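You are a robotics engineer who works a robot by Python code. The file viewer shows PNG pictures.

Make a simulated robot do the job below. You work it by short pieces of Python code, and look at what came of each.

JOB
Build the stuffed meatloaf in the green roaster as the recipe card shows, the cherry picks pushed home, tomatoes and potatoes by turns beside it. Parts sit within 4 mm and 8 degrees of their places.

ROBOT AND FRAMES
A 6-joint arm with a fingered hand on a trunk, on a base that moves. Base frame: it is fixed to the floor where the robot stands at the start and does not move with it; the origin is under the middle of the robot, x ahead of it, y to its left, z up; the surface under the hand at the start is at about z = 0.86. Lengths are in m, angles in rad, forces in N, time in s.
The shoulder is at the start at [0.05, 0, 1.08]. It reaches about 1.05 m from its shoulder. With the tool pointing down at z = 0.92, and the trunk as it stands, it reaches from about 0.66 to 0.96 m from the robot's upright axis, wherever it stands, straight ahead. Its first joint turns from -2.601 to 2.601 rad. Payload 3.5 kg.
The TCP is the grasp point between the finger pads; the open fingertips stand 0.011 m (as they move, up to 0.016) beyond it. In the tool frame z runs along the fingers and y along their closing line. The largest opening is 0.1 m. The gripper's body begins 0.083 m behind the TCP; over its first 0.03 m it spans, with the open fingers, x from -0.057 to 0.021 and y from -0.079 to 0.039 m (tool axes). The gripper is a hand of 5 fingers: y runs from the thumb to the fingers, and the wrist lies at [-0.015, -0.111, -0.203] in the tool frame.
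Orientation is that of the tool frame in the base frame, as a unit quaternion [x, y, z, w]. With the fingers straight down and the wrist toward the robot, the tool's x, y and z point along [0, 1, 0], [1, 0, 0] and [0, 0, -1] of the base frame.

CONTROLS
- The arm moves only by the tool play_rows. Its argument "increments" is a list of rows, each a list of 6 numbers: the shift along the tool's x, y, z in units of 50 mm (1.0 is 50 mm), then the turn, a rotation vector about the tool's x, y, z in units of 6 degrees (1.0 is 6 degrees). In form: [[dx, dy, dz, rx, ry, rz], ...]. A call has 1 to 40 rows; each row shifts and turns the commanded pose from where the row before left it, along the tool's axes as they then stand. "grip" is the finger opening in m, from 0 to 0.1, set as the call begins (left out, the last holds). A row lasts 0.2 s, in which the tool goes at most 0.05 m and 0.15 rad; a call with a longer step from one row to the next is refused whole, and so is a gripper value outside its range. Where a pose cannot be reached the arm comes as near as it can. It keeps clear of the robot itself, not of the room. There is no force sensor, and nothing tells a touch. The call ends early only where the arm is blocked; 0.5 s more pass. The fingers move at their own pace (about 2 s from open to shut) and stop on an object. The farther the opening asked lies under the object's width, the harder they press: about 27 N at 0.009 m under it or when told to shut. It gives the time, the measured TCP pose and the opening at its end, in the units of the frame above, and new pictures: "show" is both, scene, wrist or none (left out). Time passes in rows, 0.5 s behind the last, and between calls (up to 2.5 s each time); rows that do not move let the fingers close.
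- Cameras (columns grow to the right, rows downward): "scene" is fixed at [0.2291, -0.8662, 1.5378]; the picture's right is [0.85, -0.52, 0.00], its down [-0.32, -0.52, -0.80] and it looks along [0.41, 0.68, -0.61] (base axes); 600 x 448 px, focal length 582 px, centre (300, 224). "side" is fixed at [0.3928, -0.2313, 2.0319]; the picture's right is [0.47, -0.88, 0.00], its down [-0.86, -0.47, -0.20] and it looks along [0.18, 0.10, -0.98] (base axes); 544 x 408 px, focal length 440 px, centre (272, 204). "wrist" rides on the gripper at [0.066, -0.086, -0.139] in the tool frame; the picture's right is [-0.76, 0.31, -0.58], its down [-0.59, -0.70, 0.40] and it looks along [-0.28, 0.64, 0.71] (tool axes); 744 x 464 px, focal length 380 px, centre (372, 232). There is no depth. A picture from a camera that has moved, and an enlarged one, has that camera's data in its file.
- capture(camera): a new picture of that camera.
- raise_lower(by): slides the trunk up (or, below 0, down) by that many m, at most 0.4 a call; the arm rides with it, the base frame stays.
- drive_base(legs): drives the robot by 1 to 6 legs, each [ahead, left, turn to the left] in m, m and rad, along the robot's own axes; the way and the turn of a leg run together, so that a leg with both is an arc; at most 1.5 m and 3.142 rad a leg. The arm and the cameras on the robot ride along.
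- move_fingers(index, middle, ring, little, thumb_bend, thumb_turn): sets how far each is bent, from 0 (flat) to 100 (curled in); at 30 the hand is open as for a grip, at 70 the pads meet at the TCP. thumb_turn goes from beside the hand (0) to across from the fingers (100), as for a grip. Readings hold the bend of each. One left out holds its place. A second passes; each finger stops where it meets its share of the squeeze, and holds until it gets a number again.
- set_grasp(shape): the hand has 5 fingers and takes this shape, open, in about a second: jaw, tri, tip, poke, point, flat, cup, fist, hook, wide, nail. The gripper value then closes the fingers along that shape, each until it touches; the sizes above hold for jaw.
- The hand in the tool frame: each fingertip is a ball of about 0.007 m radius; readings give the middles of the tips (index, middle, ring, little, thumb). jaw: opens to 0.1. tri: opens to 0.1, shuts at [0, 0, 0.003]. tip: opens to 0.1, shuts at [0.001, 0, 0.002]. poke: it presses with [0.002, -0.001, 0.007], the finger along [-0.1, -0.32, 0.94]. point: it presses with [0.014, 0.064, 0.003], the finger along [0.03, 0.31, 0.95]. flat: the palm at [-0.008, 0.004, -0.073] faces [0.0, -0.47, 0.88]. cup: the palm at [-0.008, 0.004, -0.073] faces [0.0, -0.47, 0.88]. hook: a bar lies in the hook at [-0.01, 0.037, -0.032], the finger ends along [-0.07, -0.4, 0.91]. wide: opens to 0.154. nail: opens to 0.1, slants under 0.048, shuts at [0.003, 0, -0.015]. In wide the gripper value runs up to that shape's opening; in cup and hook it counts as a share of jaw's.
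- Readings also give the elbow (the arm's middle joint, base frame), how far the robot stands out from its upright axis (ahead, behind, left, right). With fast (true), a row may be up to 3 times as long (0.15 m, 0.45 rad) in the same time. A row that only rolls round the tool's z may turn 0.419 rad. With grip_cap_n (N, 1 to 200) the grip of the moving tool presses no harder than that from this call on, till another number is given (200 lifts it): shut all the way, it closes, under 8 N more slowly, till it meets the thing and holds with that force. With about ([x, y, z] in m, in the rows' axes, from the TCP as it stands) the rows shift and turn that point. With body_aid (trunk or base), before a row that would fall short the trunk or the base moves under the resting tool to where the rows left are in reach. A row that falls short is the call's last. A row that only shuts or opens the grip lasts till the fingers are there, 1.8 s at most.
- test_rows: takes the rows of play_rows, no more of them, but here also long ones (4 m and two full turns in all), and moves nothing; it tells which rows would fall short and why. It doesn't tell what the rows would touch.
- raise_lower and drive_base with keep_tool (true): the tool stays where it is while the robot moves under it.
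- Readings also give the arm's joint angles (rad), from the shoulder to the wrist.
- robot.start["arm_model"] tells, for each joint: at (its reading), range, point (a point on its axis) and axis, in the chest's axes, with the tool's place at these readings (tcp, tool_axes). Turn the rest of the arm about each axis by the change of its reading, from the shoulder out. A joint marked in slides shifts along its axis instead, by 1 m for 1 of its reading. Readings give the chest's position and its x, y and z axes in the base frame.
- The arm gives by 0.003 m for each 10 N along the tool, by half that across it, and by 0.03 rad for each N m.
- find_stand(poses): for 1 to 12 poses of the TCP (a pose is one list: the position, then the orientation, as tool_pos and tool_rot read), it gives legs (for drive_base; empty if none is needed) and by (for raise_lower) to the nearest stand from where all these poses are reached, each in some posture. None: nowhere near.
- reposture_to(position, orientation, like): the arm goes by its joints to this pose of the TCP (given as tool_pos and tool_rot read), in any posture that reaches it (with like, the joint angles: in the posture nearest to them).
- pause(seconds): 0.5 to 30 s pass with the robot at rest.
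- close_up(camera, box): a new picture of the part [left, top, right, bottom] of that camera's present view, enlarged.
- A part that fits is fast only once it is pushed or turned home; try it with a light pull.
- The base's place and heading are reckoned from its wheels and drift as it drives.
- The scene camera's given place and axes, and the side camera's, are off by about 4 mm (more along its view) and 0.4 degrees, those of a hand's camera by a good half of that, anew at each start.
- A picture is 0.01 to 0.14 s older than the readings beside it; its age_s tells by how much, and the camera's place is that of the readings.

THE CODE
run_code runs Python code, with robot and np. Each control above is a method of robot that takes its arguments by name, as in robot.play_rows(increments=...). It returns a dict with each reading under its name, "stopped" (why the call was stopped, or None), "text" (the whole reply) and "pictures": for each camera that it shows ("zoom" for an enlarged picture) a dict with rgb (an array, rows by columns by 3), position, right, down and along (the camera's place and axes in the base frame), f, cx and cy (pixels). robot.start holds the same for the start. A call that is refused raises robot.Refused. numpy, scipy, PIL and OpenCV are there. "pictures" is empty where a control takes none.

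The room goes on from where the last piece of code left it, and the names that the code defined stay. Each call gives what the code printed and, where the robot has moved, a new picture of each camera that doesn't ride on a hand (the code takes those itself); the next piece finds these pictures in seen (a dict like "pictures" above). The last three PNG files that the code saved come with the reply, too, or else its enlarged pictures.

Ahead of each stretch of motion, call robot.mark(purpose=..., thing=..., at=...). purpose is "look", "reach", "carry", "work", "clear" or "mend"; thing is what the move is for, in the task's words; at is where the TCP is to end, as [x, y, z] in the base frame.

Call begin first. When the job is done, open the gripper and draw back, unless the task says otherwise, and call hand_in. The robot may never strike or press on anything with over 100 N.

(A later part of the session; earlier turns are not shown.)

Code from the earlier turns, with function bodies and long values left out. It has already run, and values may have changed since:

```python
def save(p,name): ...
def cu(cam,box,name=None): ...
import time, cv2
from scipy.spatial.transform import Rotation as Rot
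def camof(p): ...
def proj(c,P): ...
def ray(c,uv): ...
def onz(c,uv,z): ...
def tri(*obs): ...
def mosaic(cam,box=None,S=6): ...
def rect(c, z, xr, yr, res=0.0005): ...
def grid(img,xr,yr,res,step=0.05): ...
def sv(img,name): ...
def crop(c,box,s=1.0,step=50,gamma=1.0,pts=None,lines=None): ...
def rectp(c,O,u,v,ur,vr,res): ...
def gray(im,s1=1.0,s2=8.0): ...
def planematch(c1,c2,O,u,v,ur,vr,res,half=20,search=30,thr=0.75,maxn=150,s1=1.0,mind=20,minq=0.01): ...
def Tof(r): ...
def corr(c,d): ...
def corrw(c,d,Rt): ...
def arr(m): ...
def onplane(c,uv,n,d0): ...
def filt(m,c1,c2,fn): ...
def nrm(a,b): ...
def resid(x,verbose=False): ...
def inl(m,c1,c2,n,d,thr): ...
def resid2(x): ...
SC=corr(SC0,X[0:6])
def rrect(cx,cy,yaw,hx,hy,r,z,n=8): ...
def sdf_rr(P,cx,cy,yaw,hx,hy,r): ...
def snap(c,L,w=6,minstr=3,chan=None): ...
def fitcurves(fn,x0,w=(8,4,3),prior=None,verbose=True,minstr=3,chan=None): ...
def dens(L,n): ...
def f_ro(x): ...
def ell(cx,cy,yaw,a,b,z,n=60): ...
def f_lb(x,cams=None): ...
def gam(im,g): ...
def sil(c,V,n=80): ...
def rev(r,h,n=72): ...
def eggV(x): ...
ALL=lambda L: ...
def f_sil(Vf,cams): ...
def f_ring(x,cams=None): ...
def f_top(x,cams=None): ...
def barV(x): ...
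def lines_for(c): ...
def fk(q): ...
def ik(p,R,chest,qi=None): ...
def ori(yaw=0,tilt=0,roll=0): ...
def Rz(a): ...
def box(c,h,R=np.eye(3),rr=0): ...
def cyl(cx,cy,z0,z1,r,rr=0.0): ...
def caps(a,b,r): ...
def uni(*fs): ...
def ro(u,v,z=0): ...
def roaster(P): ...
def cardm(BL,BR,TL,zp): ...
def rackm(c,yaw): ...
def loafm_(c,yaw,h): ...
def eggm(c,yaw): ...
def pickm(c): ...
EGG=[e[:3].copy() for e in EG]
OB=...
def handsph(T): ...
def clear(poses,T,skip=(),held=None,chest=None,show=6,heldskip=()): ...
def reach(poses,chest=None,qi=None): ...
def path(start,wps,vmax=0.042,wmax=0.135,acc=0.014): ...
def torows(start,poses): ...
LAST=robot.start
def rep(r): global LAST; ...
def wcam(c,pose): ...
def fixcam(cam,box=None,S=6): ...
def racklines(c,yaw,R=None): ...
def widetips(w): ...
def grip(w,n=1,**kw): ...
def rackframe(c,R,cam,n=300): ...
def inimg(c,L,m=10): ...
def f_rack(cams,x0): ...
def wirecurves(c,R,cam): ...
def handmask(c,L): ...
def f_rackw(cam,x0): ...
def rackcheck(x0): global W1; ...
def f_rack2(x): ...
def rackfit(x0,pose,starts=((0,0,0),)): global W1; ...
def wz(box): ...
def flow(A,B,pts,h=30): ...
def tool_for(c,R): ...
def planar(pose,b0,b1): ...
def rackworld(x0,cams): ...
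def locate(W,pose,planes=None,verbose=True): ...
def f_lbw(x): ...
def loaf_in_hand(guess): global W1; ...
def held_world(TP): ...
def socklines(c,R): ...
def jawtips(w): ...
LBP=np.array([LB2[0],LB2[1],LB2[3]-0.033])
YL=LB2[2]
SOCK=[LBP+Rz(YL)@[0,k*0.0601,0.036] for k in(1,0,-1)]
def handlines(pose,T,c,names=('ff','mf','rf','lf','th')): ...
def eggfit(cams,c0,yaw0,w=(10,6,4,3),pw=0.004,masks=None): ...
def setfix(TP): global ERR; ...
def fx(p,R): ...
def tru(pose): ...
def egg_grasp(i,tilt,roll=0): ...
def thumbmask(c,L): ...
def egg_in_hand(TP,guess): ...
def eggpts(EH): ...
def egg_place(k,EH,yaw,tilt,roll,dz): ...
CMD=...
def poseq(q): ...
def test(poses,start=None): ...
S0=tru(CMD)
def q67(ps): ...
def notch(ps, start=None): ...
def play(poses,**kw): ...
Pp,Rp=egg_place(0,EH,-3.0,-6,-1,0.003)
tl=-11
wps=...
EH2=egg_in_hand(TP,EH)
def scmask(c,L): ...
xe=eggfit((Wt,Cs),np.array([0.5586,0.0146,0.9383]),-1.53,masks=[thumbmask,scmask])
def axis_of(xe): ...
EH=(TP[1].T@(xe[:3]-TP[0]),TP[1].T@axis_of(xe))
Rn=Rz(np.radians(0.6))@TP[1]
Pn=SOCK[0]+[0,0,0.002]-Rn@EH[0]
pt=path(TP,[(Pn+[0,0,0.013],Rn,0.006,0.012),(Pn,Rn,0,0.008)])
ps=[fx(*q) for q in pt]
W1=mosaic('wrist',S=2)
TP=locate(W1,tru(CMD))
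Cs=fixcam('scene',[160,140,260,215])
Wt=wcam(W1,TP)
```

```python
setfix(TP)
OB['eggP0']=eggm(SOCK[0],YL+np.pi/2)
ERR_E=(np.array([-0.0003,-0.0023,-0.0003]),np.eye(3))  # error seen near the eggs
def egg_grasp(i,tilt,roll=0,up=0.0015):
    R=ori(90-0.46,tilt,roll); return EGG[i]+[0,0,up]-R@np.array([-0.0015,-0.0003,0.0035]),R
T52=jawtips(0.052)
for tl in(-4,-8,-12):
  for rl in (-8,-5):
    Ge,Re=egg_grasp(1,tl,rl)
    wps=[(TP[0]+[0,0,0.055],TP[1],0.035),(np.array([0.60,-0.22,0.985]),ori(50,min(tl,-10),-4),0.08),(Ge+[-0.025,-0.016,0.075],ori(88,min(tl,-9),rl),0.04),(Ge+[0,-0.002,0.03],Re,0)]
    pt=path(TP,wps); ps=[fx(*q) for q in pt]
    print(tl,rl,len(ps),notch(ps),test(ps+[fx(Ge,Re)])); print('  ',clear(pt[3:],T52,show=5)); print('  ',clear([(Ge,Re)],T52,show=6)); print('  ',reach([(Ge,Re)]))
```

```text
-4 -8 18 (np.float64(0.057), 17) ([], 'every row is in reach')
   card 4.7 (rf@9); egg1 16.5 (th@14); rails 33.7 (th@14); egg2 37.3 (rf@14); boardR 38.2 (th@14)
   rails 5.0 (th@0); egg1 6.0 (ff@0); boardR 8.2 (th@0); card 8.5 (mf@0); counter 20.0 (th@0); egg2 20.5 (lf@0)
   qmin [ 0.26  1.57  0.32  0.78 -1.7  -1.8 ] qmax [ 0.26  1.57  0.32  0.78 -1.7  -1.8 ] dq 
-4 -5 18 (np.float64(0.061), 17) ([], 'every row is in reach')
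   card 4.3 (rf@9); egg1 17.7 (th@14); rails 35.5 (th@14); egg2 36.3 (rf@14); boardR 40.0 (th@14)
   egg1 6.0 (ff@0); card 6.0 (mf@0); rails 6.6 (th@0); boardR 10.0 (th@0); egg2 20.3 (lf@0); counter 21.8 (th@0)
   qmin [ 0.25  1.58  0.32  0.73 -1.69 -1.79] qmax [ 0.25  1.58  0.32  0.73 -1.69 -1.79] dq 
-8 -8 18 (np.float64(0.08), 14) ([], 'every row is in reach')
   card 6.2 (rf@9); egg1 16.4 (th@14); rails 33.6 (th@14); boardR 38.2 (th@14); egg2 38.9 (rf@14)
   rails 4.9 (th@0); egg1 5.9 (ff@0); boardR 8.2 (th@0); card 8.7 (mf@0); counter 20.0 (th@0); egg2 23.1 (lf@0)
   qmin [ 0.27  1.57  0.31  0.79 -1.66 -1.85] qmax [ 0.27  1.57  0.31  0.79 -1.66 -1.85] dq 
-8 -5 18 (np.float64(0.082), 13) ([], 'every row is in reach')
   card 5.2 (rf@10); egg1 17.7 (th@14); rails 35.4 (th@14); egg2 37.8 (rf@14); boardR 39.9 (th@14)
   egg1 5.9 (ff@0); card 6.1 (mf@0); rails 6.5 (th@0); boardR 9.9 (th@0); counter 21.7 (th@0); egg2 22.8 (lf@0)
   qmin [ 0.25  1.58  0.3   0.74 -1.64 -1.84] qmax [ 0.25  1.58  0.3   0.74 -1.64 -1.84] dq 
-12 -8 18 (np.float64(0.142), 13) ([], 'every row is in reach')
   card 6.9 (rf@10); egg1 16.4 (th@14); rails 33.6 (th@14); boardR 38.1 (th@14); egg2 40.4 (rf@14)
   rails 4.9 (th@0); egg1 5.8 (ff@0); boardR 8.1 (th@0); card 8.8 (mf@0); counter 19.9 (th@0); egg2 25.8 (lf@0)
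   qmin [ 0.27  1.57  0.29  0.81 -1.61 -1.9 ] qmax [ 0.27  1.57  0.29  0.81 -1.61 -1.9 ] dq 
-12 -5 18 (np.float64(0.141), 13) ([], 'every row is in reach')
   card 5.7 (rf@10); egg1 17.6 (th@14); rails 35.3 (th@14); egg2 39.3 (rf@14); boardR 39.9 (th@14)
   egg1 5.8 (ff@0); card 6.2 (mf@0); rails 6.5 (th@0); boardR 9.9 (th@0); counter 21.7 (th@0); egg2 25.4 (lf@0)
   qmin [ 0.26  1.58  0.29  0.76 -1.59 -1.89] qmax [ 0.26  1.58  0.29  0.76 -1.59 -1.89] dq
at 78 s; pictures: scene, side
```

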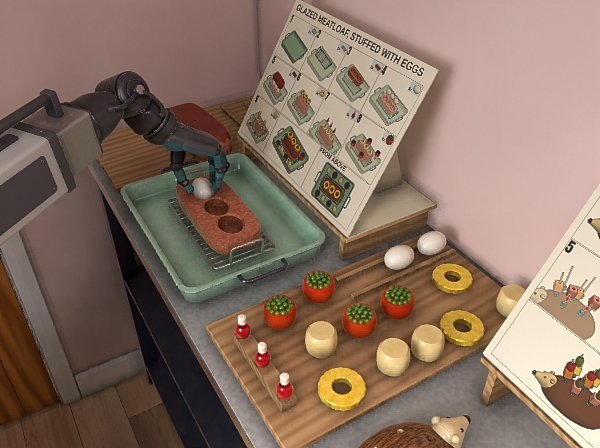

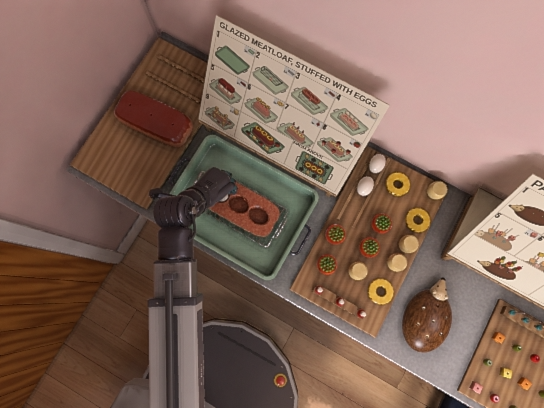

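```python
Ge,Re=egg_grasp(1,-9,-8)
wps=[(TP[0]+[0,0,0.055],TP[1],0.035),(np.array([0.59,-0.285,0.985]),ori(58,-11,-5),0.10),(Ge+[-0.025,-0.016,0.07],ori(88,-10,-8),0.04),(Ge+[0,-0.002,0.026],Re,0)]
pt=path(TP,wps)
E0=ERR
def blendfx(pt,E0,E1):
    n=len(pt); out=[]
    for k,(p,R) in enumerate(pt):
        s=np.clip((k+1)/n*1.6-0.3,0,1); e=E0[0]*(1-s)+E1[0]*s
        Er=Rot.from_rotvec(Rot.from_matrix(E0[1]).as_rotvec()*(1-s)+Rot.from_matrix(E1[1]).as_rotvec()*s).as_matrix()
        out.append((p-e,Er.T@R))
    return out
ERR_E=(np.array([-0.0005,-0.0023,-0.0003]),Rot.from_rotvec([0.003,-0.002,-0.004]).as_matrix())
ERR_L=ERR
ps=blendfx(pt,ERR,ERR_E)
print(len(ps),notch(ps),test(ps)); cl=clear(pt[2:],T52,show=5); print(cl)
if float(cl.split()[1])>7:
    robot.mark(purpose='clear',thing='egg (first) in its socket',at=[float(v) for v in TP[0]])
    grip(0.052,1)
    robot.mark(purpose='reach',thing='egg (second)',at=[float(v) for v in Ge])
    play(ps); ERR=ERR_E
    W1=mosaic('wrist',S=2); TP=locate(W1,tru(CMD)); Wt=wcam(W1,TP)
    sv(crop(Wt,[400,300,1100,928],1.3,step=0,gamma=0.7,lines=[sil(Wt,eggV(np.r_[EGG[1],0,0,0.0276,0.0199,0]))]),'a.png')
```

```text
18 (np.float64(0.098), 13) ([], 'every row is in reach')
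egg1 14.2 (th@15); card 15.2 (mf@15); rails 29.7 (th@15); boardR 34.2 (th@15); egg2 36.7 (rf@15)
t 79.8 stopped None | read [0.5553 0.0113 0.9273] read-cmd mm [-3.1 -1.5  3.9] deg [0.07 0.19 0.05] | w 0.0528 wide bend [49.0, 49.0, 49.0, 49.0, 49.0, 100.0]
  q [-0.534, 1.662, 0.0, 0.052, -0.454, -1.164, 0.618] chest [-0.0617, -0.2519, 1.0791] base [-0.061, -0.2532, 0.006]
  tips [[0.0059, 0.0324, 0.0038], [-0.0114, 0.0335, 0.0038], [-0.0276, 0.0343, 0.0005], [-0.0416, 0.0355, -0.0131], [-0.0002, -0.0331, 0.0033]]
t 84.3 stopped None | read [ 0.7609 -0.3225  0.9227] read-cmd mm [-2.4 -3.2  0.9] deg [ 0.26 -0.17 -0.17] | w 0.0521 wide bend [49.0, 49.0, 49.0, 49.0, 49.0, 100.0]
  q [0.272, 1.607, 0.0, 0.305, 0.799, -1.672, -1.838] chest [-0.0608, -0.2533, 1.08] base [-0.061, -0.2532, 0.006]
  tips [[0.0059, 0.0324, 0.0038], [-0.0114, 0.0335, 0.0038], [-0.0276, 0.0343, 0.0005], [-0.0416, 0.0355, -0.0131], [-0.0002, -0.0331, 0.0033]]
located n 133 med px 0.05 true-pose mm [0.1 0.6 0. ] deg [ 0.04  0.04 -0.01]
at 84 s; pictures: scene, side, a.png
```

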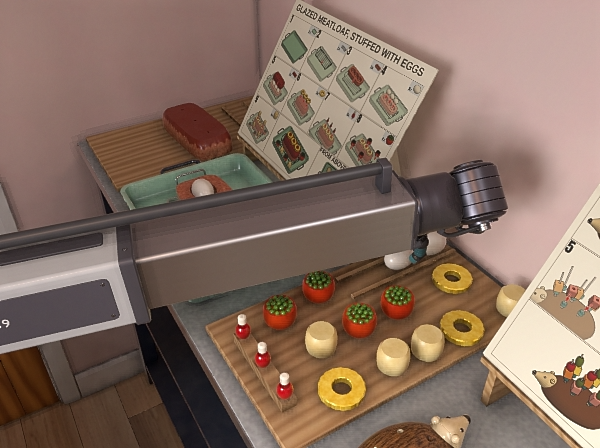

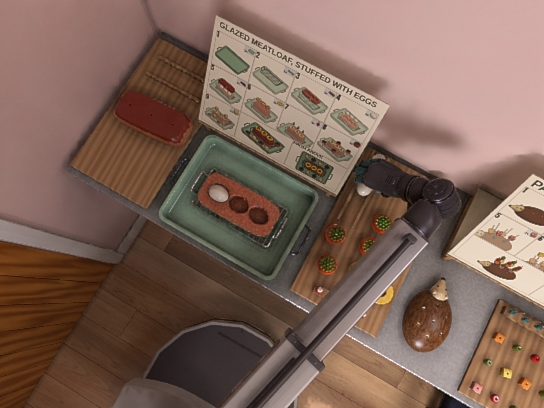

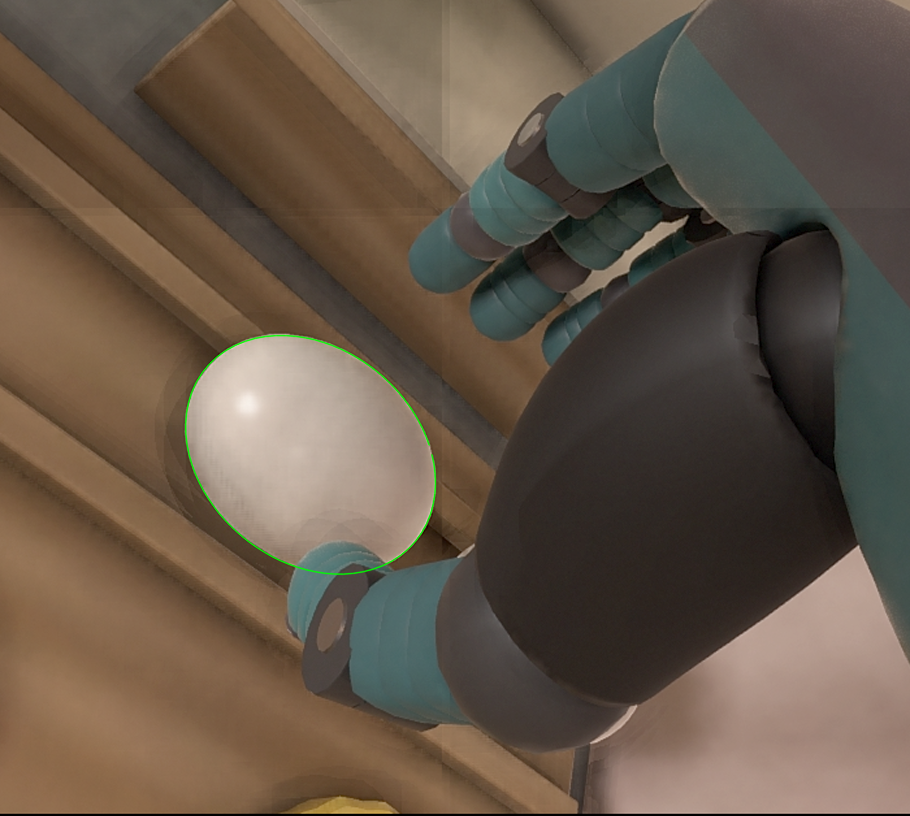

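```python
setfix(TP)
pt=path(TP,[(Ge+[0,0,0.012],Re,0.006,0.014),(Ge,Re,0,0.009)]); play([fx(*q) for q in pt])
grip(0.031,1,grip_cap_n=8)
W1=mosaic('wrist',S=2); TP=locate(W1,tru(CMD)); Wt=wcam(W1,TP)
EHg=(TP[1].T@(EGG[1]-TP[0]),TP[1].T@np.array([1,-0.008,0])); print(EHg)
EH=egg_in_hand(TP,EHg)
```

```text
t 85.2 stopped None | read [ 0.7621 -0.3184  0.897 ] read-cmd mm [-1.1 -0.6  1.3] deg [ 0.3  -0.13 -0.18] | w 0.0521 wide bend [49.0, 49.0, 49.0, 49.0, 49.0, 100.0]
  q [0.269, 1.574, 0.0, 0.304, 0.798, -1.646, -1.861] chest [-0.0608, -0.2533, 1.08] base [-0.061, -0.2532, 0.006]
  tips [[0.0059, 0.0324, 0.0038], [-0.0114, 0.0335, 0.0038], [-0.0276, 0.0343, 0.0005], [-0.0416, 0.0355, -0.0131], [-0.0002, -0.0331, 0.0033]]
t 86.5 stopped None | read [ 0.762  -0.3183  0.8973] read-cmd mm [-1.2 -0.5  1.6] deg [ 0.3  -0.13 -0.18] | w 0.034 wide bend [56.0, 57.0, 61.0, 61.0, 55.0, 100.0]
  q [0.269, 1.574, 0.0, 0.304, 0.798, -1.646, -1.859] chest [-0.0609, -0.2532, 1.08] base [-0.061, -0.2532, 0.006]
  tips [[0.006, 0.0238, 0.0034], [-0.0111, 0.0233, 0.004], [-0.0266, 0.018, 0.0006], [-0.0418, 0.0196, -0.0112], [-0.0005, -0.0274, 0.003]]
located n 86 med px 0.05 true-pose mm [-0.2  1.7  0.4] deg [ 0.06  0.04 -0.03]
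(array([-0.00147285, -0.00226245,  0.00511549]), array([-0.98781643, -0.02117518,  0.15438369]))
fit [ 0.7647 -0.3169  0.8895  0.0863  0.1208] n 47 med 0.23
egg in hand [-0.0011  0.      0.0067] [-0.957  0.055  0.284]
at 87 s; pictures: scene, side, a.png
```

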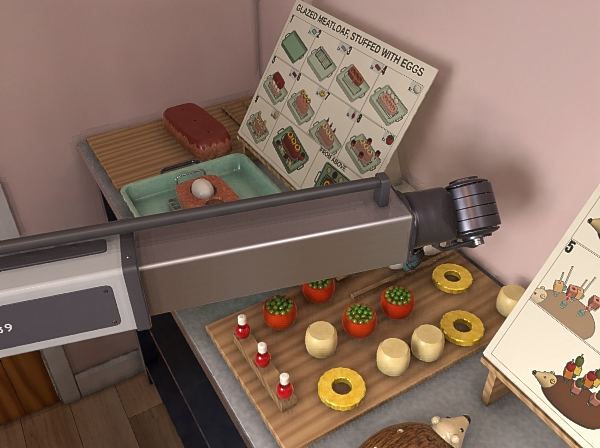

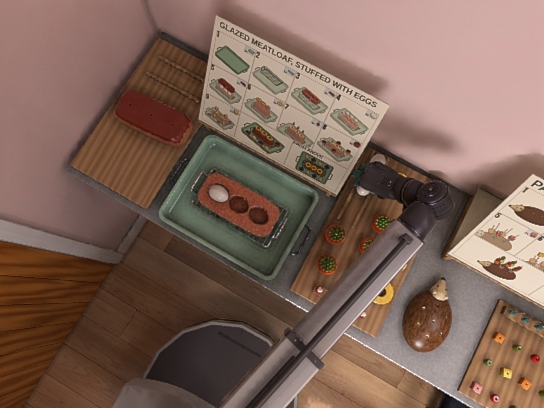

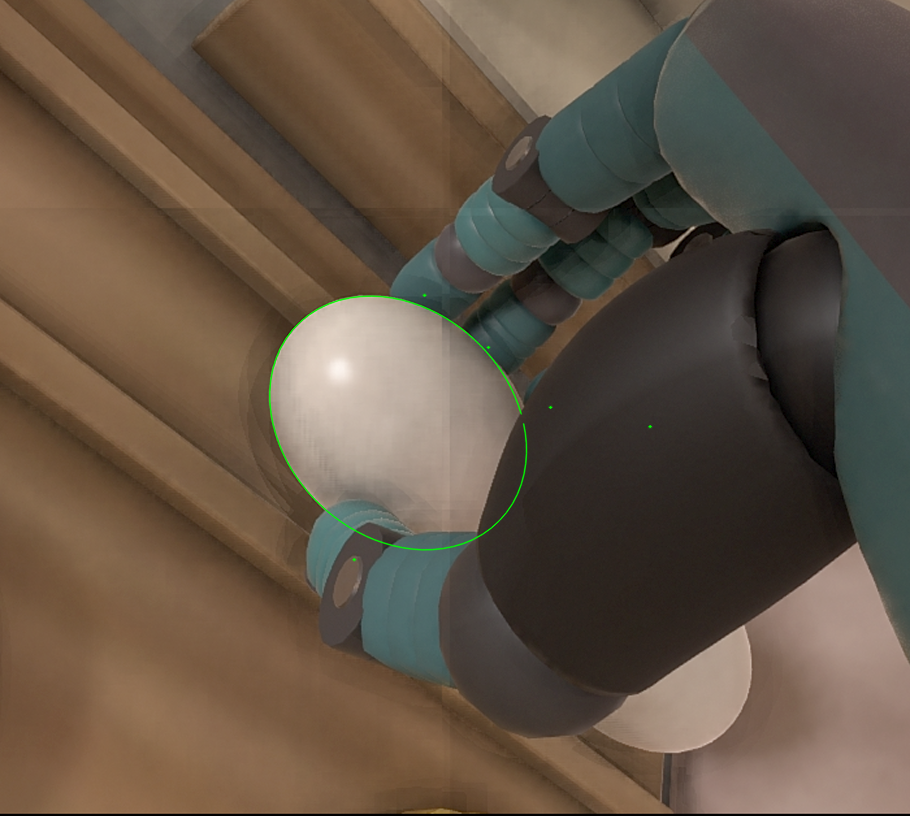

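```python
setfix(TP); OB.pop('egg1',None); T=np.array(LAST['fingertips'])
EH=(np.array([-0.0012,-0.001,0.006]),np.array([-0.988,0.0,0.154]))
Pp,Rp=egg_place(1,EH,-1.5,-9,-1,0.005)
wps=[(TP[0]+[-0.001,-0.002,0.02],TP[1],0.012,0.016),(TP[0]+[-0.025,-0.016,0.075],ori(88,-10,-8),0.04),(np.array([0.59,-0.285,0.99]),ori(58,-11,-5),0.10),(Pp+[0,0,0.06],Rp,0.035),(Pp+[0,0,0.02],Rp,0,0.02)]
pt=path(TP,wps); ps=blendfx(pt,ERR,ERR_L)
print(len(ps),notch(ps),test(ps)); cl=clear(pt[2:-1],T,held=eggpts(EH),show=6); print(cl); print(clear([(Pp,Rp)],T,held=eggpts(EH),show=6))
if float(cl.split()[1])>7:
    robot.mark(purpose='carry',thing='egg (second) to the middle socket of the loaf bottom',at=[float(v) for v in Pp])
    play(ps); ERR=ERR_L
    def egg_look(k):
        global W1,TP,Wt,Cs,EH,xe
        W1=mosaic('wrist',S=2); TP=locate(W1,tru(CMD)); Wt=wcam(W1,TP)
        c0=TP[0]+TP[1]@EH[0]; u=proj(SC,c0[None])[0]/6 if SC['f']>1000 else proj(SC,c0[None])[0]
        Cs=fixcam('scene',[int(u[0])-50,int(u[1])-32,int(u[0])+50,int(u[1])+43])
        ax=TP[1]@EH[1]
        xe=eggfit((Wt,Cs),c0,np.arctan2(ax[1],ax[0]),masks=[thumbmask,scmask])
        L=lambda c:[sil(c,eggV(np.r_[xe,0.0276,0.0199,0]))]+socklines(LBP,Rz(YL))
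        sv(crop(Cs,[100,50,500,350],2.2,step=0,gamma=0.8,lines=L(Cs)),'b.png')
        sv(crop(Wt,[400,300,1100,928],1.3,step=0,gamma=0.7,lines=L(Wt)),'a.png')
        EH=(TP[1].T@(xe[:3]-TP[0]),TP[1].T@axis_of(xe)); print('EH',EH,'off',(xe[:3]-SOCK[k]).round(4),'yaw err',np.degrees(xe[3]+np.pi/2-YL).round(1),'tilt',np.degrees(xe[4]).round(1))
    egg_look(1)
```

```text
18 (np.float64(0.092), 4) ([12, 13, 14, 15, 16, 17], 'would fall short: row 12, 13, 14, 15, 16, 17 (row 12: joint 3 at its end (1 is at the shoulder); short by 0.03 m and 0.122 rad; another posture of the arm reaches the last pose; with body_aid the robot looks for a place from which the rows are in reach)')
H:loafB 13.1 (held@14); H:eggP0 16.7 (held@14); card 19.2 (mf@0); loafB 27.9 (ff@14); eggP0 34.8 (ff@14); H:card 43.3 (held@2)
H:loafB -14.9 (held@0); loafB -0.1 (ff@0); H:eggP0 5.0 (held@0); H:rack 20.9 (held@0); eggP0 24.5 (ff@0); H:roaster 34.2 (held@0)
Traceback (most recent call last):
  File "code83", line 10, in <module>
    play(ps); ERR=ERR_L
    ~~~~^^^^
  File "code76", line 5, in play
    if bad: raise RuntimeError('not played: '+t)
            ^^^^^^^^^^^^^^^^^^^^^^^^^^^^^^^^^^^^
RuntimeError: not played: would fall short: row 12, 13, 14, 15, 16, 17 (row 12: joint 3 at its end (1 is at the shoulder); short by 0.03 m and 0.122 rad; another posture of the arm reaches the last pose; with body_aid the robot looks for a place from which the rows are in reach)
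at 87 s; pictures: scene, side
```

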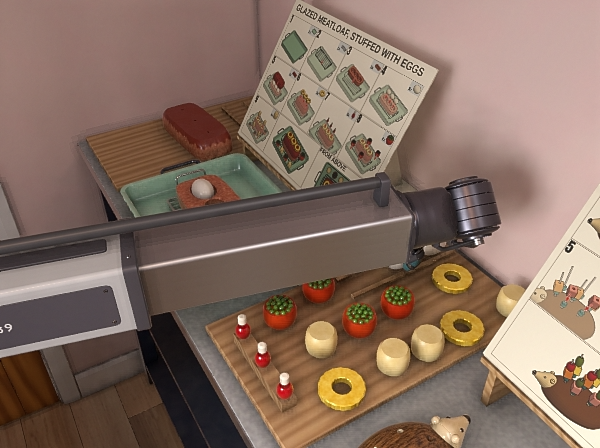

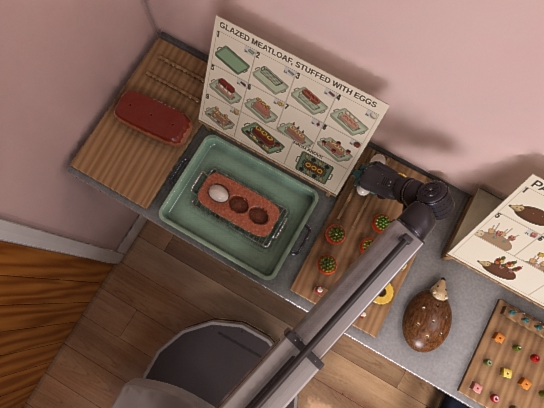

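```python
print(np.c_[np.array([p for p,R in ps]),q67(ps)].round(3))
for k,tl in((1,-9),(2,-22),(2,-16)):
  for rl in(-1,-5,-10):
    print(k,tl,rl,q67([egg_place(k,EH,-1.5,tl,rl,0.005),egg_place(k,EH,-1.5,tl,rl,0.065)])[:,3].round(3))
```

```text
[[ 0.763 -0.319  0.904  0.265  1.582  0.     0.304  0.791 -1.654 -1.857]
 [ 0.758 -0.322  0.925  0.271  1.61   0.     0.3    0.793 -1.673 -1.841]
 [ 0.744 -0.328  0.952  0.284  1.646  0.     0.285  0.796 -1.686 -1.815]
 [ 0.72  -0.327  0.971  0.292  1.676  0.     0.252  0.792 -1.658 -1.756]
 [ 0.69  -0.318  0.977  0.29   1.694  0.     0.208  0.775 -1.594 -1.674]
 [ 0.655 -0.305  0.981  0.279  1.714  0.     0.154  0.743 -1.509 -1.562]
 [ 0.626 -0.289  0.984  0.254  1.734  0.     0.105  0.694 -1.42  -1.431]
 [ 0.604 -0.268  0.987  0.21   1.752  0.     0.064  0.625 -1.329 -1.277]
 [ 0.589 -0.244  0.988  0.147  1.767  0.     0.033  0.531 -1.241 -1.096]
 [ 0.58  -0.215  0.987  0.065  1.777  0.     0.012  0.409 -1.161 -0.884]
 [ 0.576 -0.185  0.986 -0.03   1.781  0.     0.001  0.258 -1.101 -0.644]
 [ 0.571 -0.154  0.985 -0.129  1.784  0.    -0.003  0.09  -1.073 -0.387]
 [ 0.567 -0.124  0.984 -0.23   1.783  0.    -0.001 -0.083 -1.081 -0.125]
 [ 0.563 -0.093  0.983 -0.327  1.78   0.     0.007 -0.242 -1.123  0.124]
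 [ 0.559 -0.07   0.982 -0.397  1.775  0.     0.018 -0.348 -1.175  0.302]
 [ 0.557 -0.052  0.971 -0.449  1.75   0.     0.027 -0.424 -1.207  0.442]
 [ 0.556 -0.047  0.95  -0.461  1.708  0.     0.027 -0.446 -1.183  0.49 ]
 [ 0.556 -0.047  0.942 -0.461  1.692  0.     0.026 -0.448 -1.169  0.498]]
1 -9 -1 [0.026 0.034]
1 -9 -5 [0.012 0.02 ]
1 -9 -10 [-0.004  0.002]
2 -22 -1 [0.019 0.026]
2 -22 -5 [0.004 0.011]
2 -22 -10 [-0.013 -0.008]
2 -16 -1 [0.01  0.018]
2 -16 -5 [-0.004  0.003]
2 -16 -10 [-0.022 -0.015]
at 87 s; pictures: none, as the robot has not moved
```

```python
def egg_look(k):
    global W1,TP,Wt,Cs,EH,xe
    W1=mosaic('wrist',S=2); TP=locate(W1,tru(CMD)); Wt=wcam(W1,TP)
    c0=TP[0]+TP[1]@EH[0]; u=proj(SC,c0[None])[0]*582/SC['f']
    Cs=fixcam('scene',[int(u[0])-50,int(u[1])-32,int(u[0])+50,int(u[1])+43])
    ax=TP[1]@EH[1]
    xe=eggfit((Wt,Cs),c0,np.arctan2(ax[1],ax[0]),masks=[thumbmask,scmask])
    L=lambda c:[sil(c,eggV(np.r_[xe,0.0276,0.0199,0]))]+socklines(LBP,Rz(YL))
    sv(crop(Cs,[100,50,500,350],2.2,step=0,gamma=0.8,lines=L(Cs)),'b.png')
    sv(crop(Wt,[400,300,1100,928],1.3,step=0,gamma=0.7,lines=L(Wt)),'a.png')
    EH=(TP[1].T@(xe[:3]-TP[0]),TP[1].T@axis_of(xe)); print('EH',EH,'off',(xe[:3]-SOCK[k]).round(4),'yaw err',np.degrees(xe[3]+np.pi/2-YL).round(1),'tilt',np.degrees(xe[4]).round(1))
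print(SC['f'],SC['cx'])
wps=[(TP[0]+[-0.001,-0.002,0.02],TP[1],0.012,0.016),(TP[0]+[-0.025,-0.016,0.075],ori(88,-10,-8),0.04),(np.array([0.605,-0.285,0.99]),ori(60,-11,-1),0.10),(Pp+[0.008,-0.003,0.06],ori(-1.5,-9,1),0.035),(Pp+[0,0,0.02],Rp,0,0.02)]
pt=path(TP,wps); ps=blendfx(pt,ERR,ERR_L)
print(len(ps),notch(ps),test(ps),q67(ps)[:,3].min()); cl=clear(pt[2:-1],T,held=eggpts(EH),show=6); print(cl)
if float(cl.split()[1])>7:
    robot.mark(purpose='carry',thing='egg (second) to the middle socket of the loaf bottom',at=[float(v) for v in Pp])
    play(ps); ERR=ERR_L
    egg_look(1)
```

```text
3493.7999999999997 1800.0
18 (np.float64(0.084), 5) ([], 'every row is in reach') 0.017027034904440637
H:loafB 13.0 (held@14); H:eggP0 17.1 (held@14); card 19.1 (mf@0); loafB 27.6 (ff@14); eggP0 35.7 (ff@14); H:card 42.0 (held@2)
t 91.4 stopped None | read [ 0.5547 -0.0487  0.9441] read-cmd mm [-1.5 -1.5  2.3] deg [ 0.15  0.41 -0.06] | w 0.0336 wide bend [58.0, 58.0, 63.0, 62.0, 55.0, 100.0]
  q [-0.452, 1.7, 0.0, 0.028, -0.438, -1.178, 0.49] chest [-0.0608, -0.2518, 1.0793] base [-0.061, -0.2532, 0.006]
  tips [[0.0064, 0.0228, 0.0041], [-0.0111, 0.0233, 0.004], [-0.027, 0.0166, 0.0007], [-0.0417, 0.0195, -0.0109], [-0.0001, -0.0275, 0.0032]]
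located n 75 med px 0.06 true-pose mm [-0.6 -0.4 -0.1] deg [ 0.14  0.17 -0.1 ]
fit [ 0.5548 -0.0489  0.9372 -1.6094  0.0816] n 107 med 0.25
EH (array([-0.00135393, -0.00141424,  0.00593516]), array([-0.97215011, -0.01438807,  0.23391696])) off [-0.0011 -0.0005  0.025 ] yaw err -1.0 tilt 4.7
at 91 s; pictures: scene, side, b.png, a.png
```

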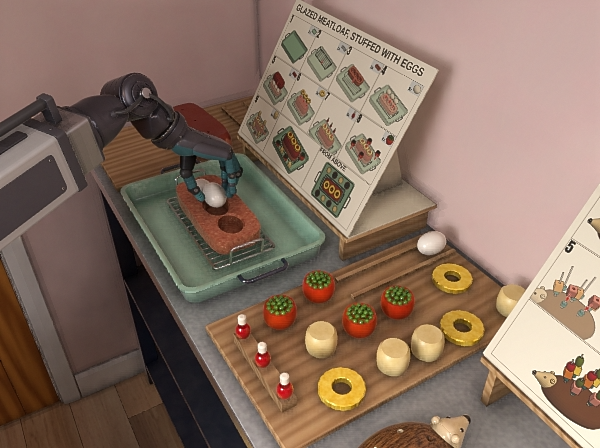

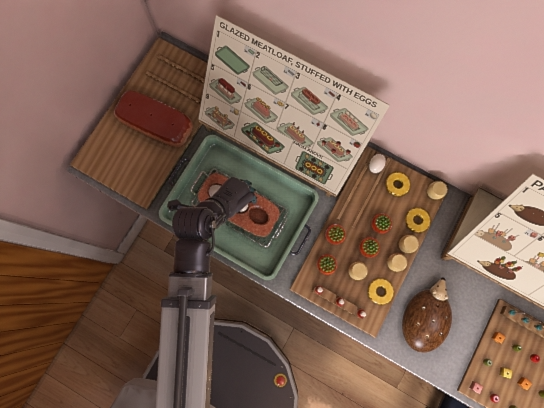

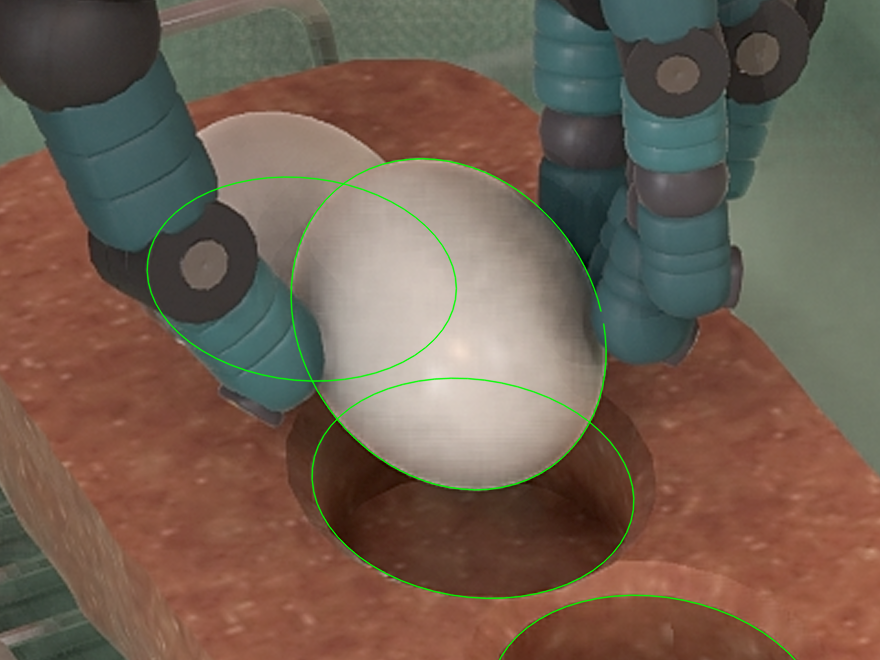

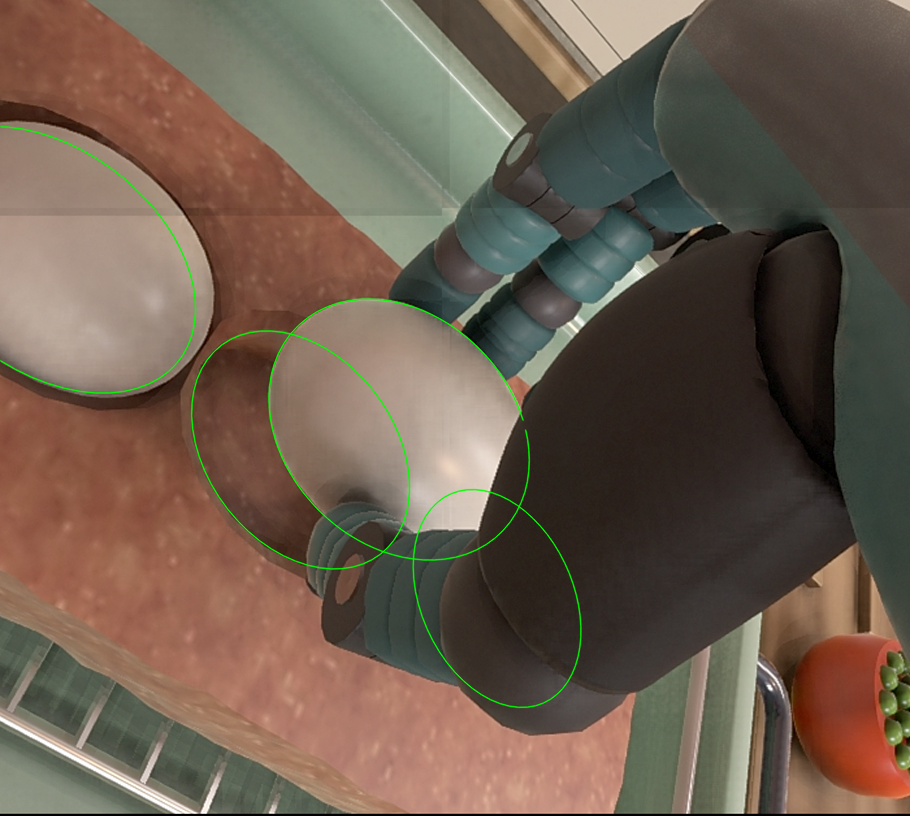

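```python
setfix(TP)
x0e=eggfit((Wt,Cs),SOCK[0],YL-np.pi/2,masks=[thumbmask,lambda c,L:scmask(c,L)&(proj(c,L)[:,1]<proj(c,SOCK[0][None])[0,1]-30)&(proj(c,L)[:,0]<proj(c,SOCK[0][None])[0,0]+25)]); print('egg0',(x0e[:3]-SOCK[0]).round(4))
def align(a,b):
    a=a/np.linalg.norm(a); v=np.cross(a,b); s=np.linalg.norm(v); return Rot.from_rotvec(v/s*np.arctan2(s,a@b)).as_matrix()
Rn=align(TP[1]@EH[1],Rz(YL)@[0,-1,0])@TP[1]; T=np.array(LAST['fingertips'])
low=((T-EH[0])@Rn.T)[:,2]; dz=0.0075-low.min(); print(low,dz)
Pn=SOCK[1]+[0.0002,0,dz]-Rn@EH[0]
pt=path(TP,[(Pn+[0,0,0.009],Rn,0.005,0.012),(Pn,Rn,0,0.008)]); ps=[fx(*q) for q in pt]; print(len(ps))
play(ps)
W1=mosaic('wrist',S=2); TP=locate(W1,tru(CMD)); Cs=fixcam('scene',[165,160,265,235]); Wt=wcam(W1,TP)
print(TP[0]+TP[1]@EH[0]-SOCK[1])
sv(crop(Cs,[100,50,500,350],2.2,step=0,gamma=0.8,lines=[sil(Cs,eggV(np.r_[SOCK[1],YL+np.pi/2,0,0.0276,0.0199,0]))]),'b.png')
sv(crop(Wt,[200,300,1100,928],1.1,step=0,gamma=0.7,lines=[sil(Wt,eggV(np.r_[SOCK[k],YL+np.pi/2,0,0.0276,0.0199,0])) for k in(0,1)]),'a.png')
```

```text
fit [ 0.5559  0.0112  0.9121 -1.6138  0.0054] n 92 med 0.47
egg0 [-0.0012 -0.0005 -0.0001]
[0.00030268 0.00450374 0.01134168 0.02609962 0.00200553] 0.0071973218707021055
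4
t 92.4 stopped None | read [ 0.5558 -0.048   0.9253] read-cmd mm [-1.6 -1.8  1.5] deg [0.27 0.14 0.07] | w 0.0336 wide bend [58.0, 57.0, 63.0, 62.0, 55.0, 100.0]
  q [-0.476, 1.66, 0.0, 0.031, -0.51, -1.173, 0.494] chest [-0.0608, -0.2518, 1.0793] base [-0.061, -0.2532, 0.006]
  tips [[0.0064, 0.0228, 0.0041], [-0.0111, 0.0233, 0.004], [-0.027, 0.0166, 0.0007], [-0.0417, 0.0195, -0.0109], [-0.0001, -0.0275, 0.0032]]
located n 64 med px 0.05 true-pose mm [ 0.5 -0.3 -0.1] deg [ 0.14 -0.13 -0.01]
[ 0.00073981 -0.00026152  0.00705489]
at 92 s; pictures: scene, side, b.png, a.png
```

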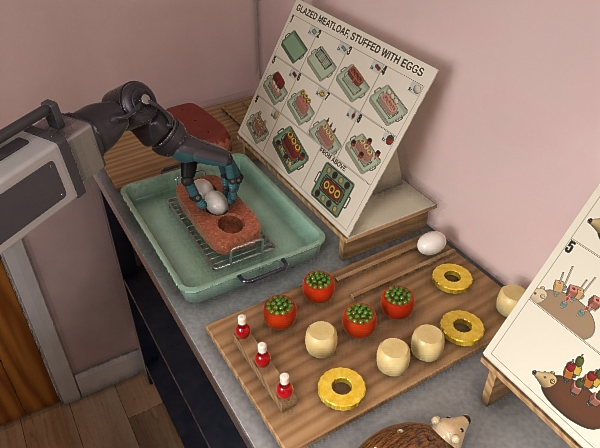

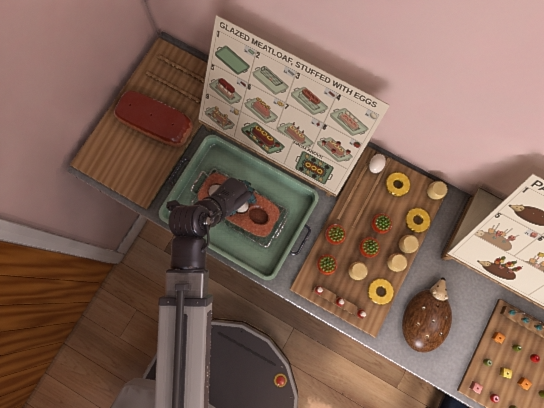

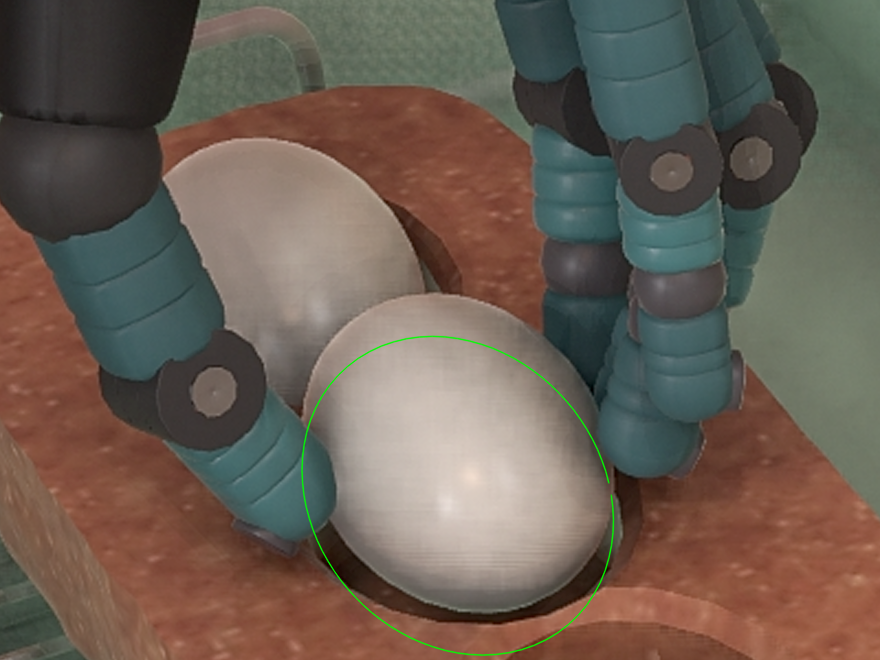

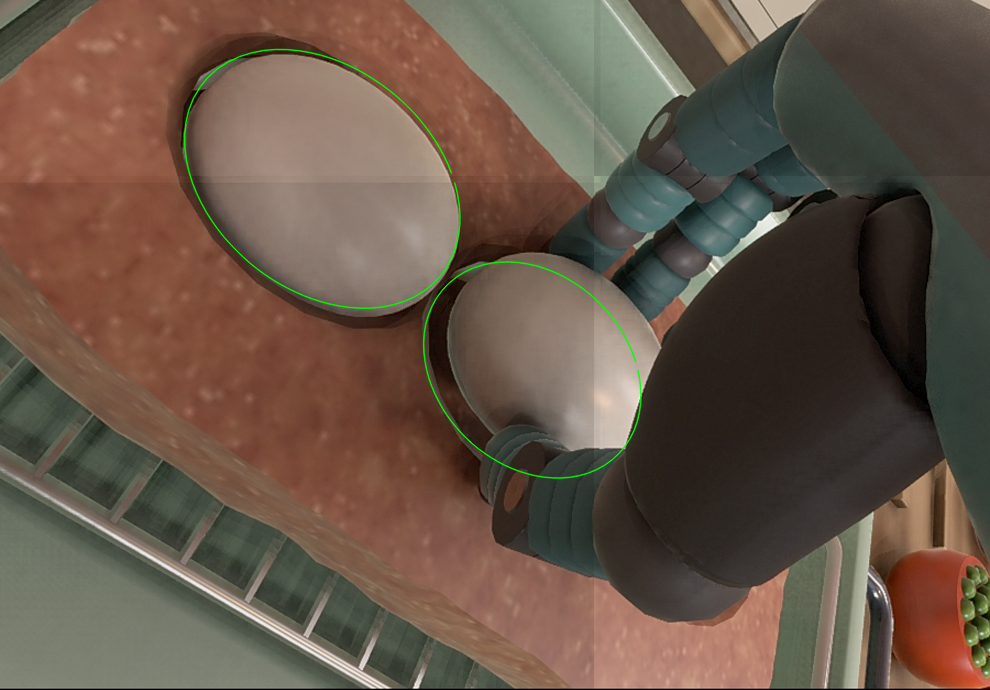

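```python
setfix(TP); ERR_L=ERR
OB['eggP1']=eggm(SOCK[1],YL+np.pi/2)
for tl in(-16,-19,-22,-25):
  for rl in (-8,-4,0):
    Ge,Re=egg_grasp(2,tl,rl,up=0.002)
    print(tl,rl,q67([(Ge,Re),(Ge+[-0.004,0,0.026],Re)])[:,3:].round(3).tolist(),clear([(Ge,Re),(Ge+[-0.004,0,0.026],Re)],T52,show=5))
```

```text
-16 -8 [[0.351, 0.823, -1.55, -1.942], [0.348, 0.823, -1.572, -1.919]] rails 5.3 (th@0); egg2 5.8 (ff@0); ring2 7.7 (th@0); card 7.9 (mf@0); boardR 8.6 (th@0)
-16 -4 [[0.346, 0.757, -1.522, -1.921], [0.343, 0.756, -1.546, -1.9]] card 4.7 (mf@0); egg2 5.8 (ff@0); rails 7.4 (th@0); ring2 8.4 (th@0); boardR 10.9 (th@0)
-16 0 [[0.341, 0.689, -1.495, -1.898], [0.338, 0.688, -1.521, -1.879]] card 1.6 (mf@0); egg2 5.8 (ff@0); ring2 9.2 (th@0); rails 9.4 (th@0); boardR 13.1 (th@0)
-19 -8 [[0.342, 0.837, -1.516, -1.983], [0.338, 0.836, -1.538, -1.96]] rails 5.3 (th@0); egg2 5.7 (ff@0); ring2 7.6 (th@0); card 7.9 (mf@0); boardR 8.6 (th@0)
-19 -4 [[0.336, 0.771, -1.485, -1.96], [0.333, 0.77, -1.509, -1.939]] card 4.7 (mf@0); egg2 5.7 (ff@0); rails 7.4 (th@0); ring2 8.4 (th@0); boardR 10.8 (th@0)
-19 0 [[0.33, 0.704, -1.456, -1.935], [0.327, 0.702, -1.481, -1.915]] card 1.6 (mf@0); egg2 5.8 (ff@0); ring2 9.2 (th@0); rails 9.3 (th@0); boardR 13.1 (th@0)
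-22 -8 [[0.333, 0.853, -1.482, -2.026], [0.329, 0.851, -1.504, -2.002]] rails 5.4 (th@0); egg2 5.6 (ff@0); ring2 7.5 (th@0); card 8.0 (mf@0); boardR 8.7 (th@0)
-22 -4 [[0.326, 0.788, -1.448, -2.001], [0.323, 0.785, -1.472, -1.979]] card 4.6 (mf@0); egg2 5.7 (ff@0); rails 7.3 (th@0); ring2 8.5 (th@0); boardR 10.8 (th@0)
-22 0 [[0.32, 0.721, -1.416, -1.974], [0.317, 0.718, -1.441, -1.953]] card 1.1 (ff@0); egg2 5.8 (ff@0); rails 9.0 (ff@0); ring2 9.2 (th@0); boardR 13.0 (th@0)
-25 -8 [[0.324, 0.871, -1.449, -2.07], [0.32, 0.868, -1.471, -2.046]] rails 5.4 (th@0); egg2 5.6 (ff@0); ring2 7.4 (th@0); card 7.8 (mf@0); boardR 8.7 (th@0)
-25 -4 [[0.317, 0.806, -1.412, -2.043], [0.313, 0.802, -1.435, -2.02]] card 4.5 (mf@0); egg2 5.7 (ff@0); rails 7.3 (th@0); ring2 8.5 (th@0); boardR 10.8 (th@0)
-25 0 [[0.31, 0.739, -1.376, -2.013], [0.307, 0.735, -1.401, -1.991]] card 0.6 (ff@0); egg2 5.8 (ff@0); rails 8.7 (ff@0); ring2 9.2 (th@0); boardR 12.7 (ff@0)
at 92 s; pictures: none, as the robot has not moved
```

```python
Ge,Re=egg_grasp(2,-23,-7,up=0.003)
wps=[(TP[0]+[0.004,0,0.055],ori(-1,-13,1),0.035),(np.array([0.61,-0.295,0.985]),ori(62,-15,-2),0.10),(Ge+[-0.04,-0.016,0.065],ori(88,-22,-7),0.04),(Ge+[-0.003,-0.002,0.026],Re,0)]
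pt=path(TP,wps); ps=blendfx(pt,ERR,ERR_E)
print(len(ps),notch(ps),test(ps+[blendfx([(Ge,Re)]*2,ERR_E,ERR_E)[1]]),q67(ps)[:,3].round(3)); cl=clear(pt[2:],T52,show=5); print(cl)
if float(cl.split()[1])>7:
    robot.mark(purpose='clear',thing='egg (second) in its socket',at=[float(v) for v in TP[0]])
    grip(0.052,1)
    robot.mark(purpose='reach',thing='egg (third)',at=[float(v) for v in Ge])
    play(ps); ERR=ERR_E
    W1=mosaic('wrist',S=2); TP=locate(W1,tru(CMD)); Wt=wcam(W1,TP if TP else tru(CMD))
    sv(crop(Wt,[400,300,1100,928],1.3,step=0,gamma=0.7,lines=[sil(Wt,eggV(np.r_[EGG[2],0,0,0.0276,0.0199,0]))]),'a.png')
    Cd=fixcam('side',[180,160,300,250]); sv(crop(Cd,[0,0,720,540],1.2,step=0,lines=[sil(Cd,eggV(np.r_[SOCK[k],YL+np.pi/2,0,0.0276,0.0199,0])) for k in(0,1)]),'b.png')
```

```text
19 (np.float64(0.202), 11) ([], 'every row is in reach') [0.034 0.04  0.041 0.032 0.021 0.013 0.011 0.015 0.024 0.041 0.067 0.103 0.148 0.195 0.243 0.282 0.31  0.322 0.327]
card 11.8 (mf@12); egg2 15.4 (th@16); wall 26.3 (lf@16); ring2 27.2 (th@16); rails 31.8 (th@16)
t 93.7 stopped None | read [ 0.5558 -0.0483  0.9254] read-cmd mm [-1.6 -2.1  1.6] deg [0.27 0.14 0.07] | w 0.0566 wide bend [50.0, 49.0, 49.0, 50.0, 45.0, 100.0]
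  q [-0.476, 1.66, 0.0, 0.031, -0.51, -1.173, 0.492] chest [-0.0608, -0.2518, 1.0793] base [-0.061, -0.2532, 0.006]
  tips [[0.0061, 0.0329, 0.004], [-0.0115, 0.0329, 0.0048], [-0.0268, 0.0326, 0.0008], [-0.0433, 0.034, -0.013], [0.0003, -0.0381, 0.0034]]
t 98.5 stopped None | read [ 0.83   -0.3244  0.924 ] read-cmd mm [-1.7 -4.6  1.3] deg [0.1  0.11 0.09] | w 0.0525 wide bend [49.0, 49.0, 49.0, 49.0, 49.0, 100.0]
  q [0.262, 1.6, 0.0, 0.328, 0.838, -1.494, -2.009] chest [-0.0609, -0.2528, 1.0794] base [-0.061, -0.2532, 0.006]
  tips [[0.0061, 0.0329, 0.004], [-0.0115, 0.0329, 0.0048], [-0.027, 0.034, 0.0003], [-0.0428, 0.0358, -0.0128], [0.0001, -0.0344, 0.003]]
too few 0
at 99 s; pictures: scene, side, a.png, b.png
```

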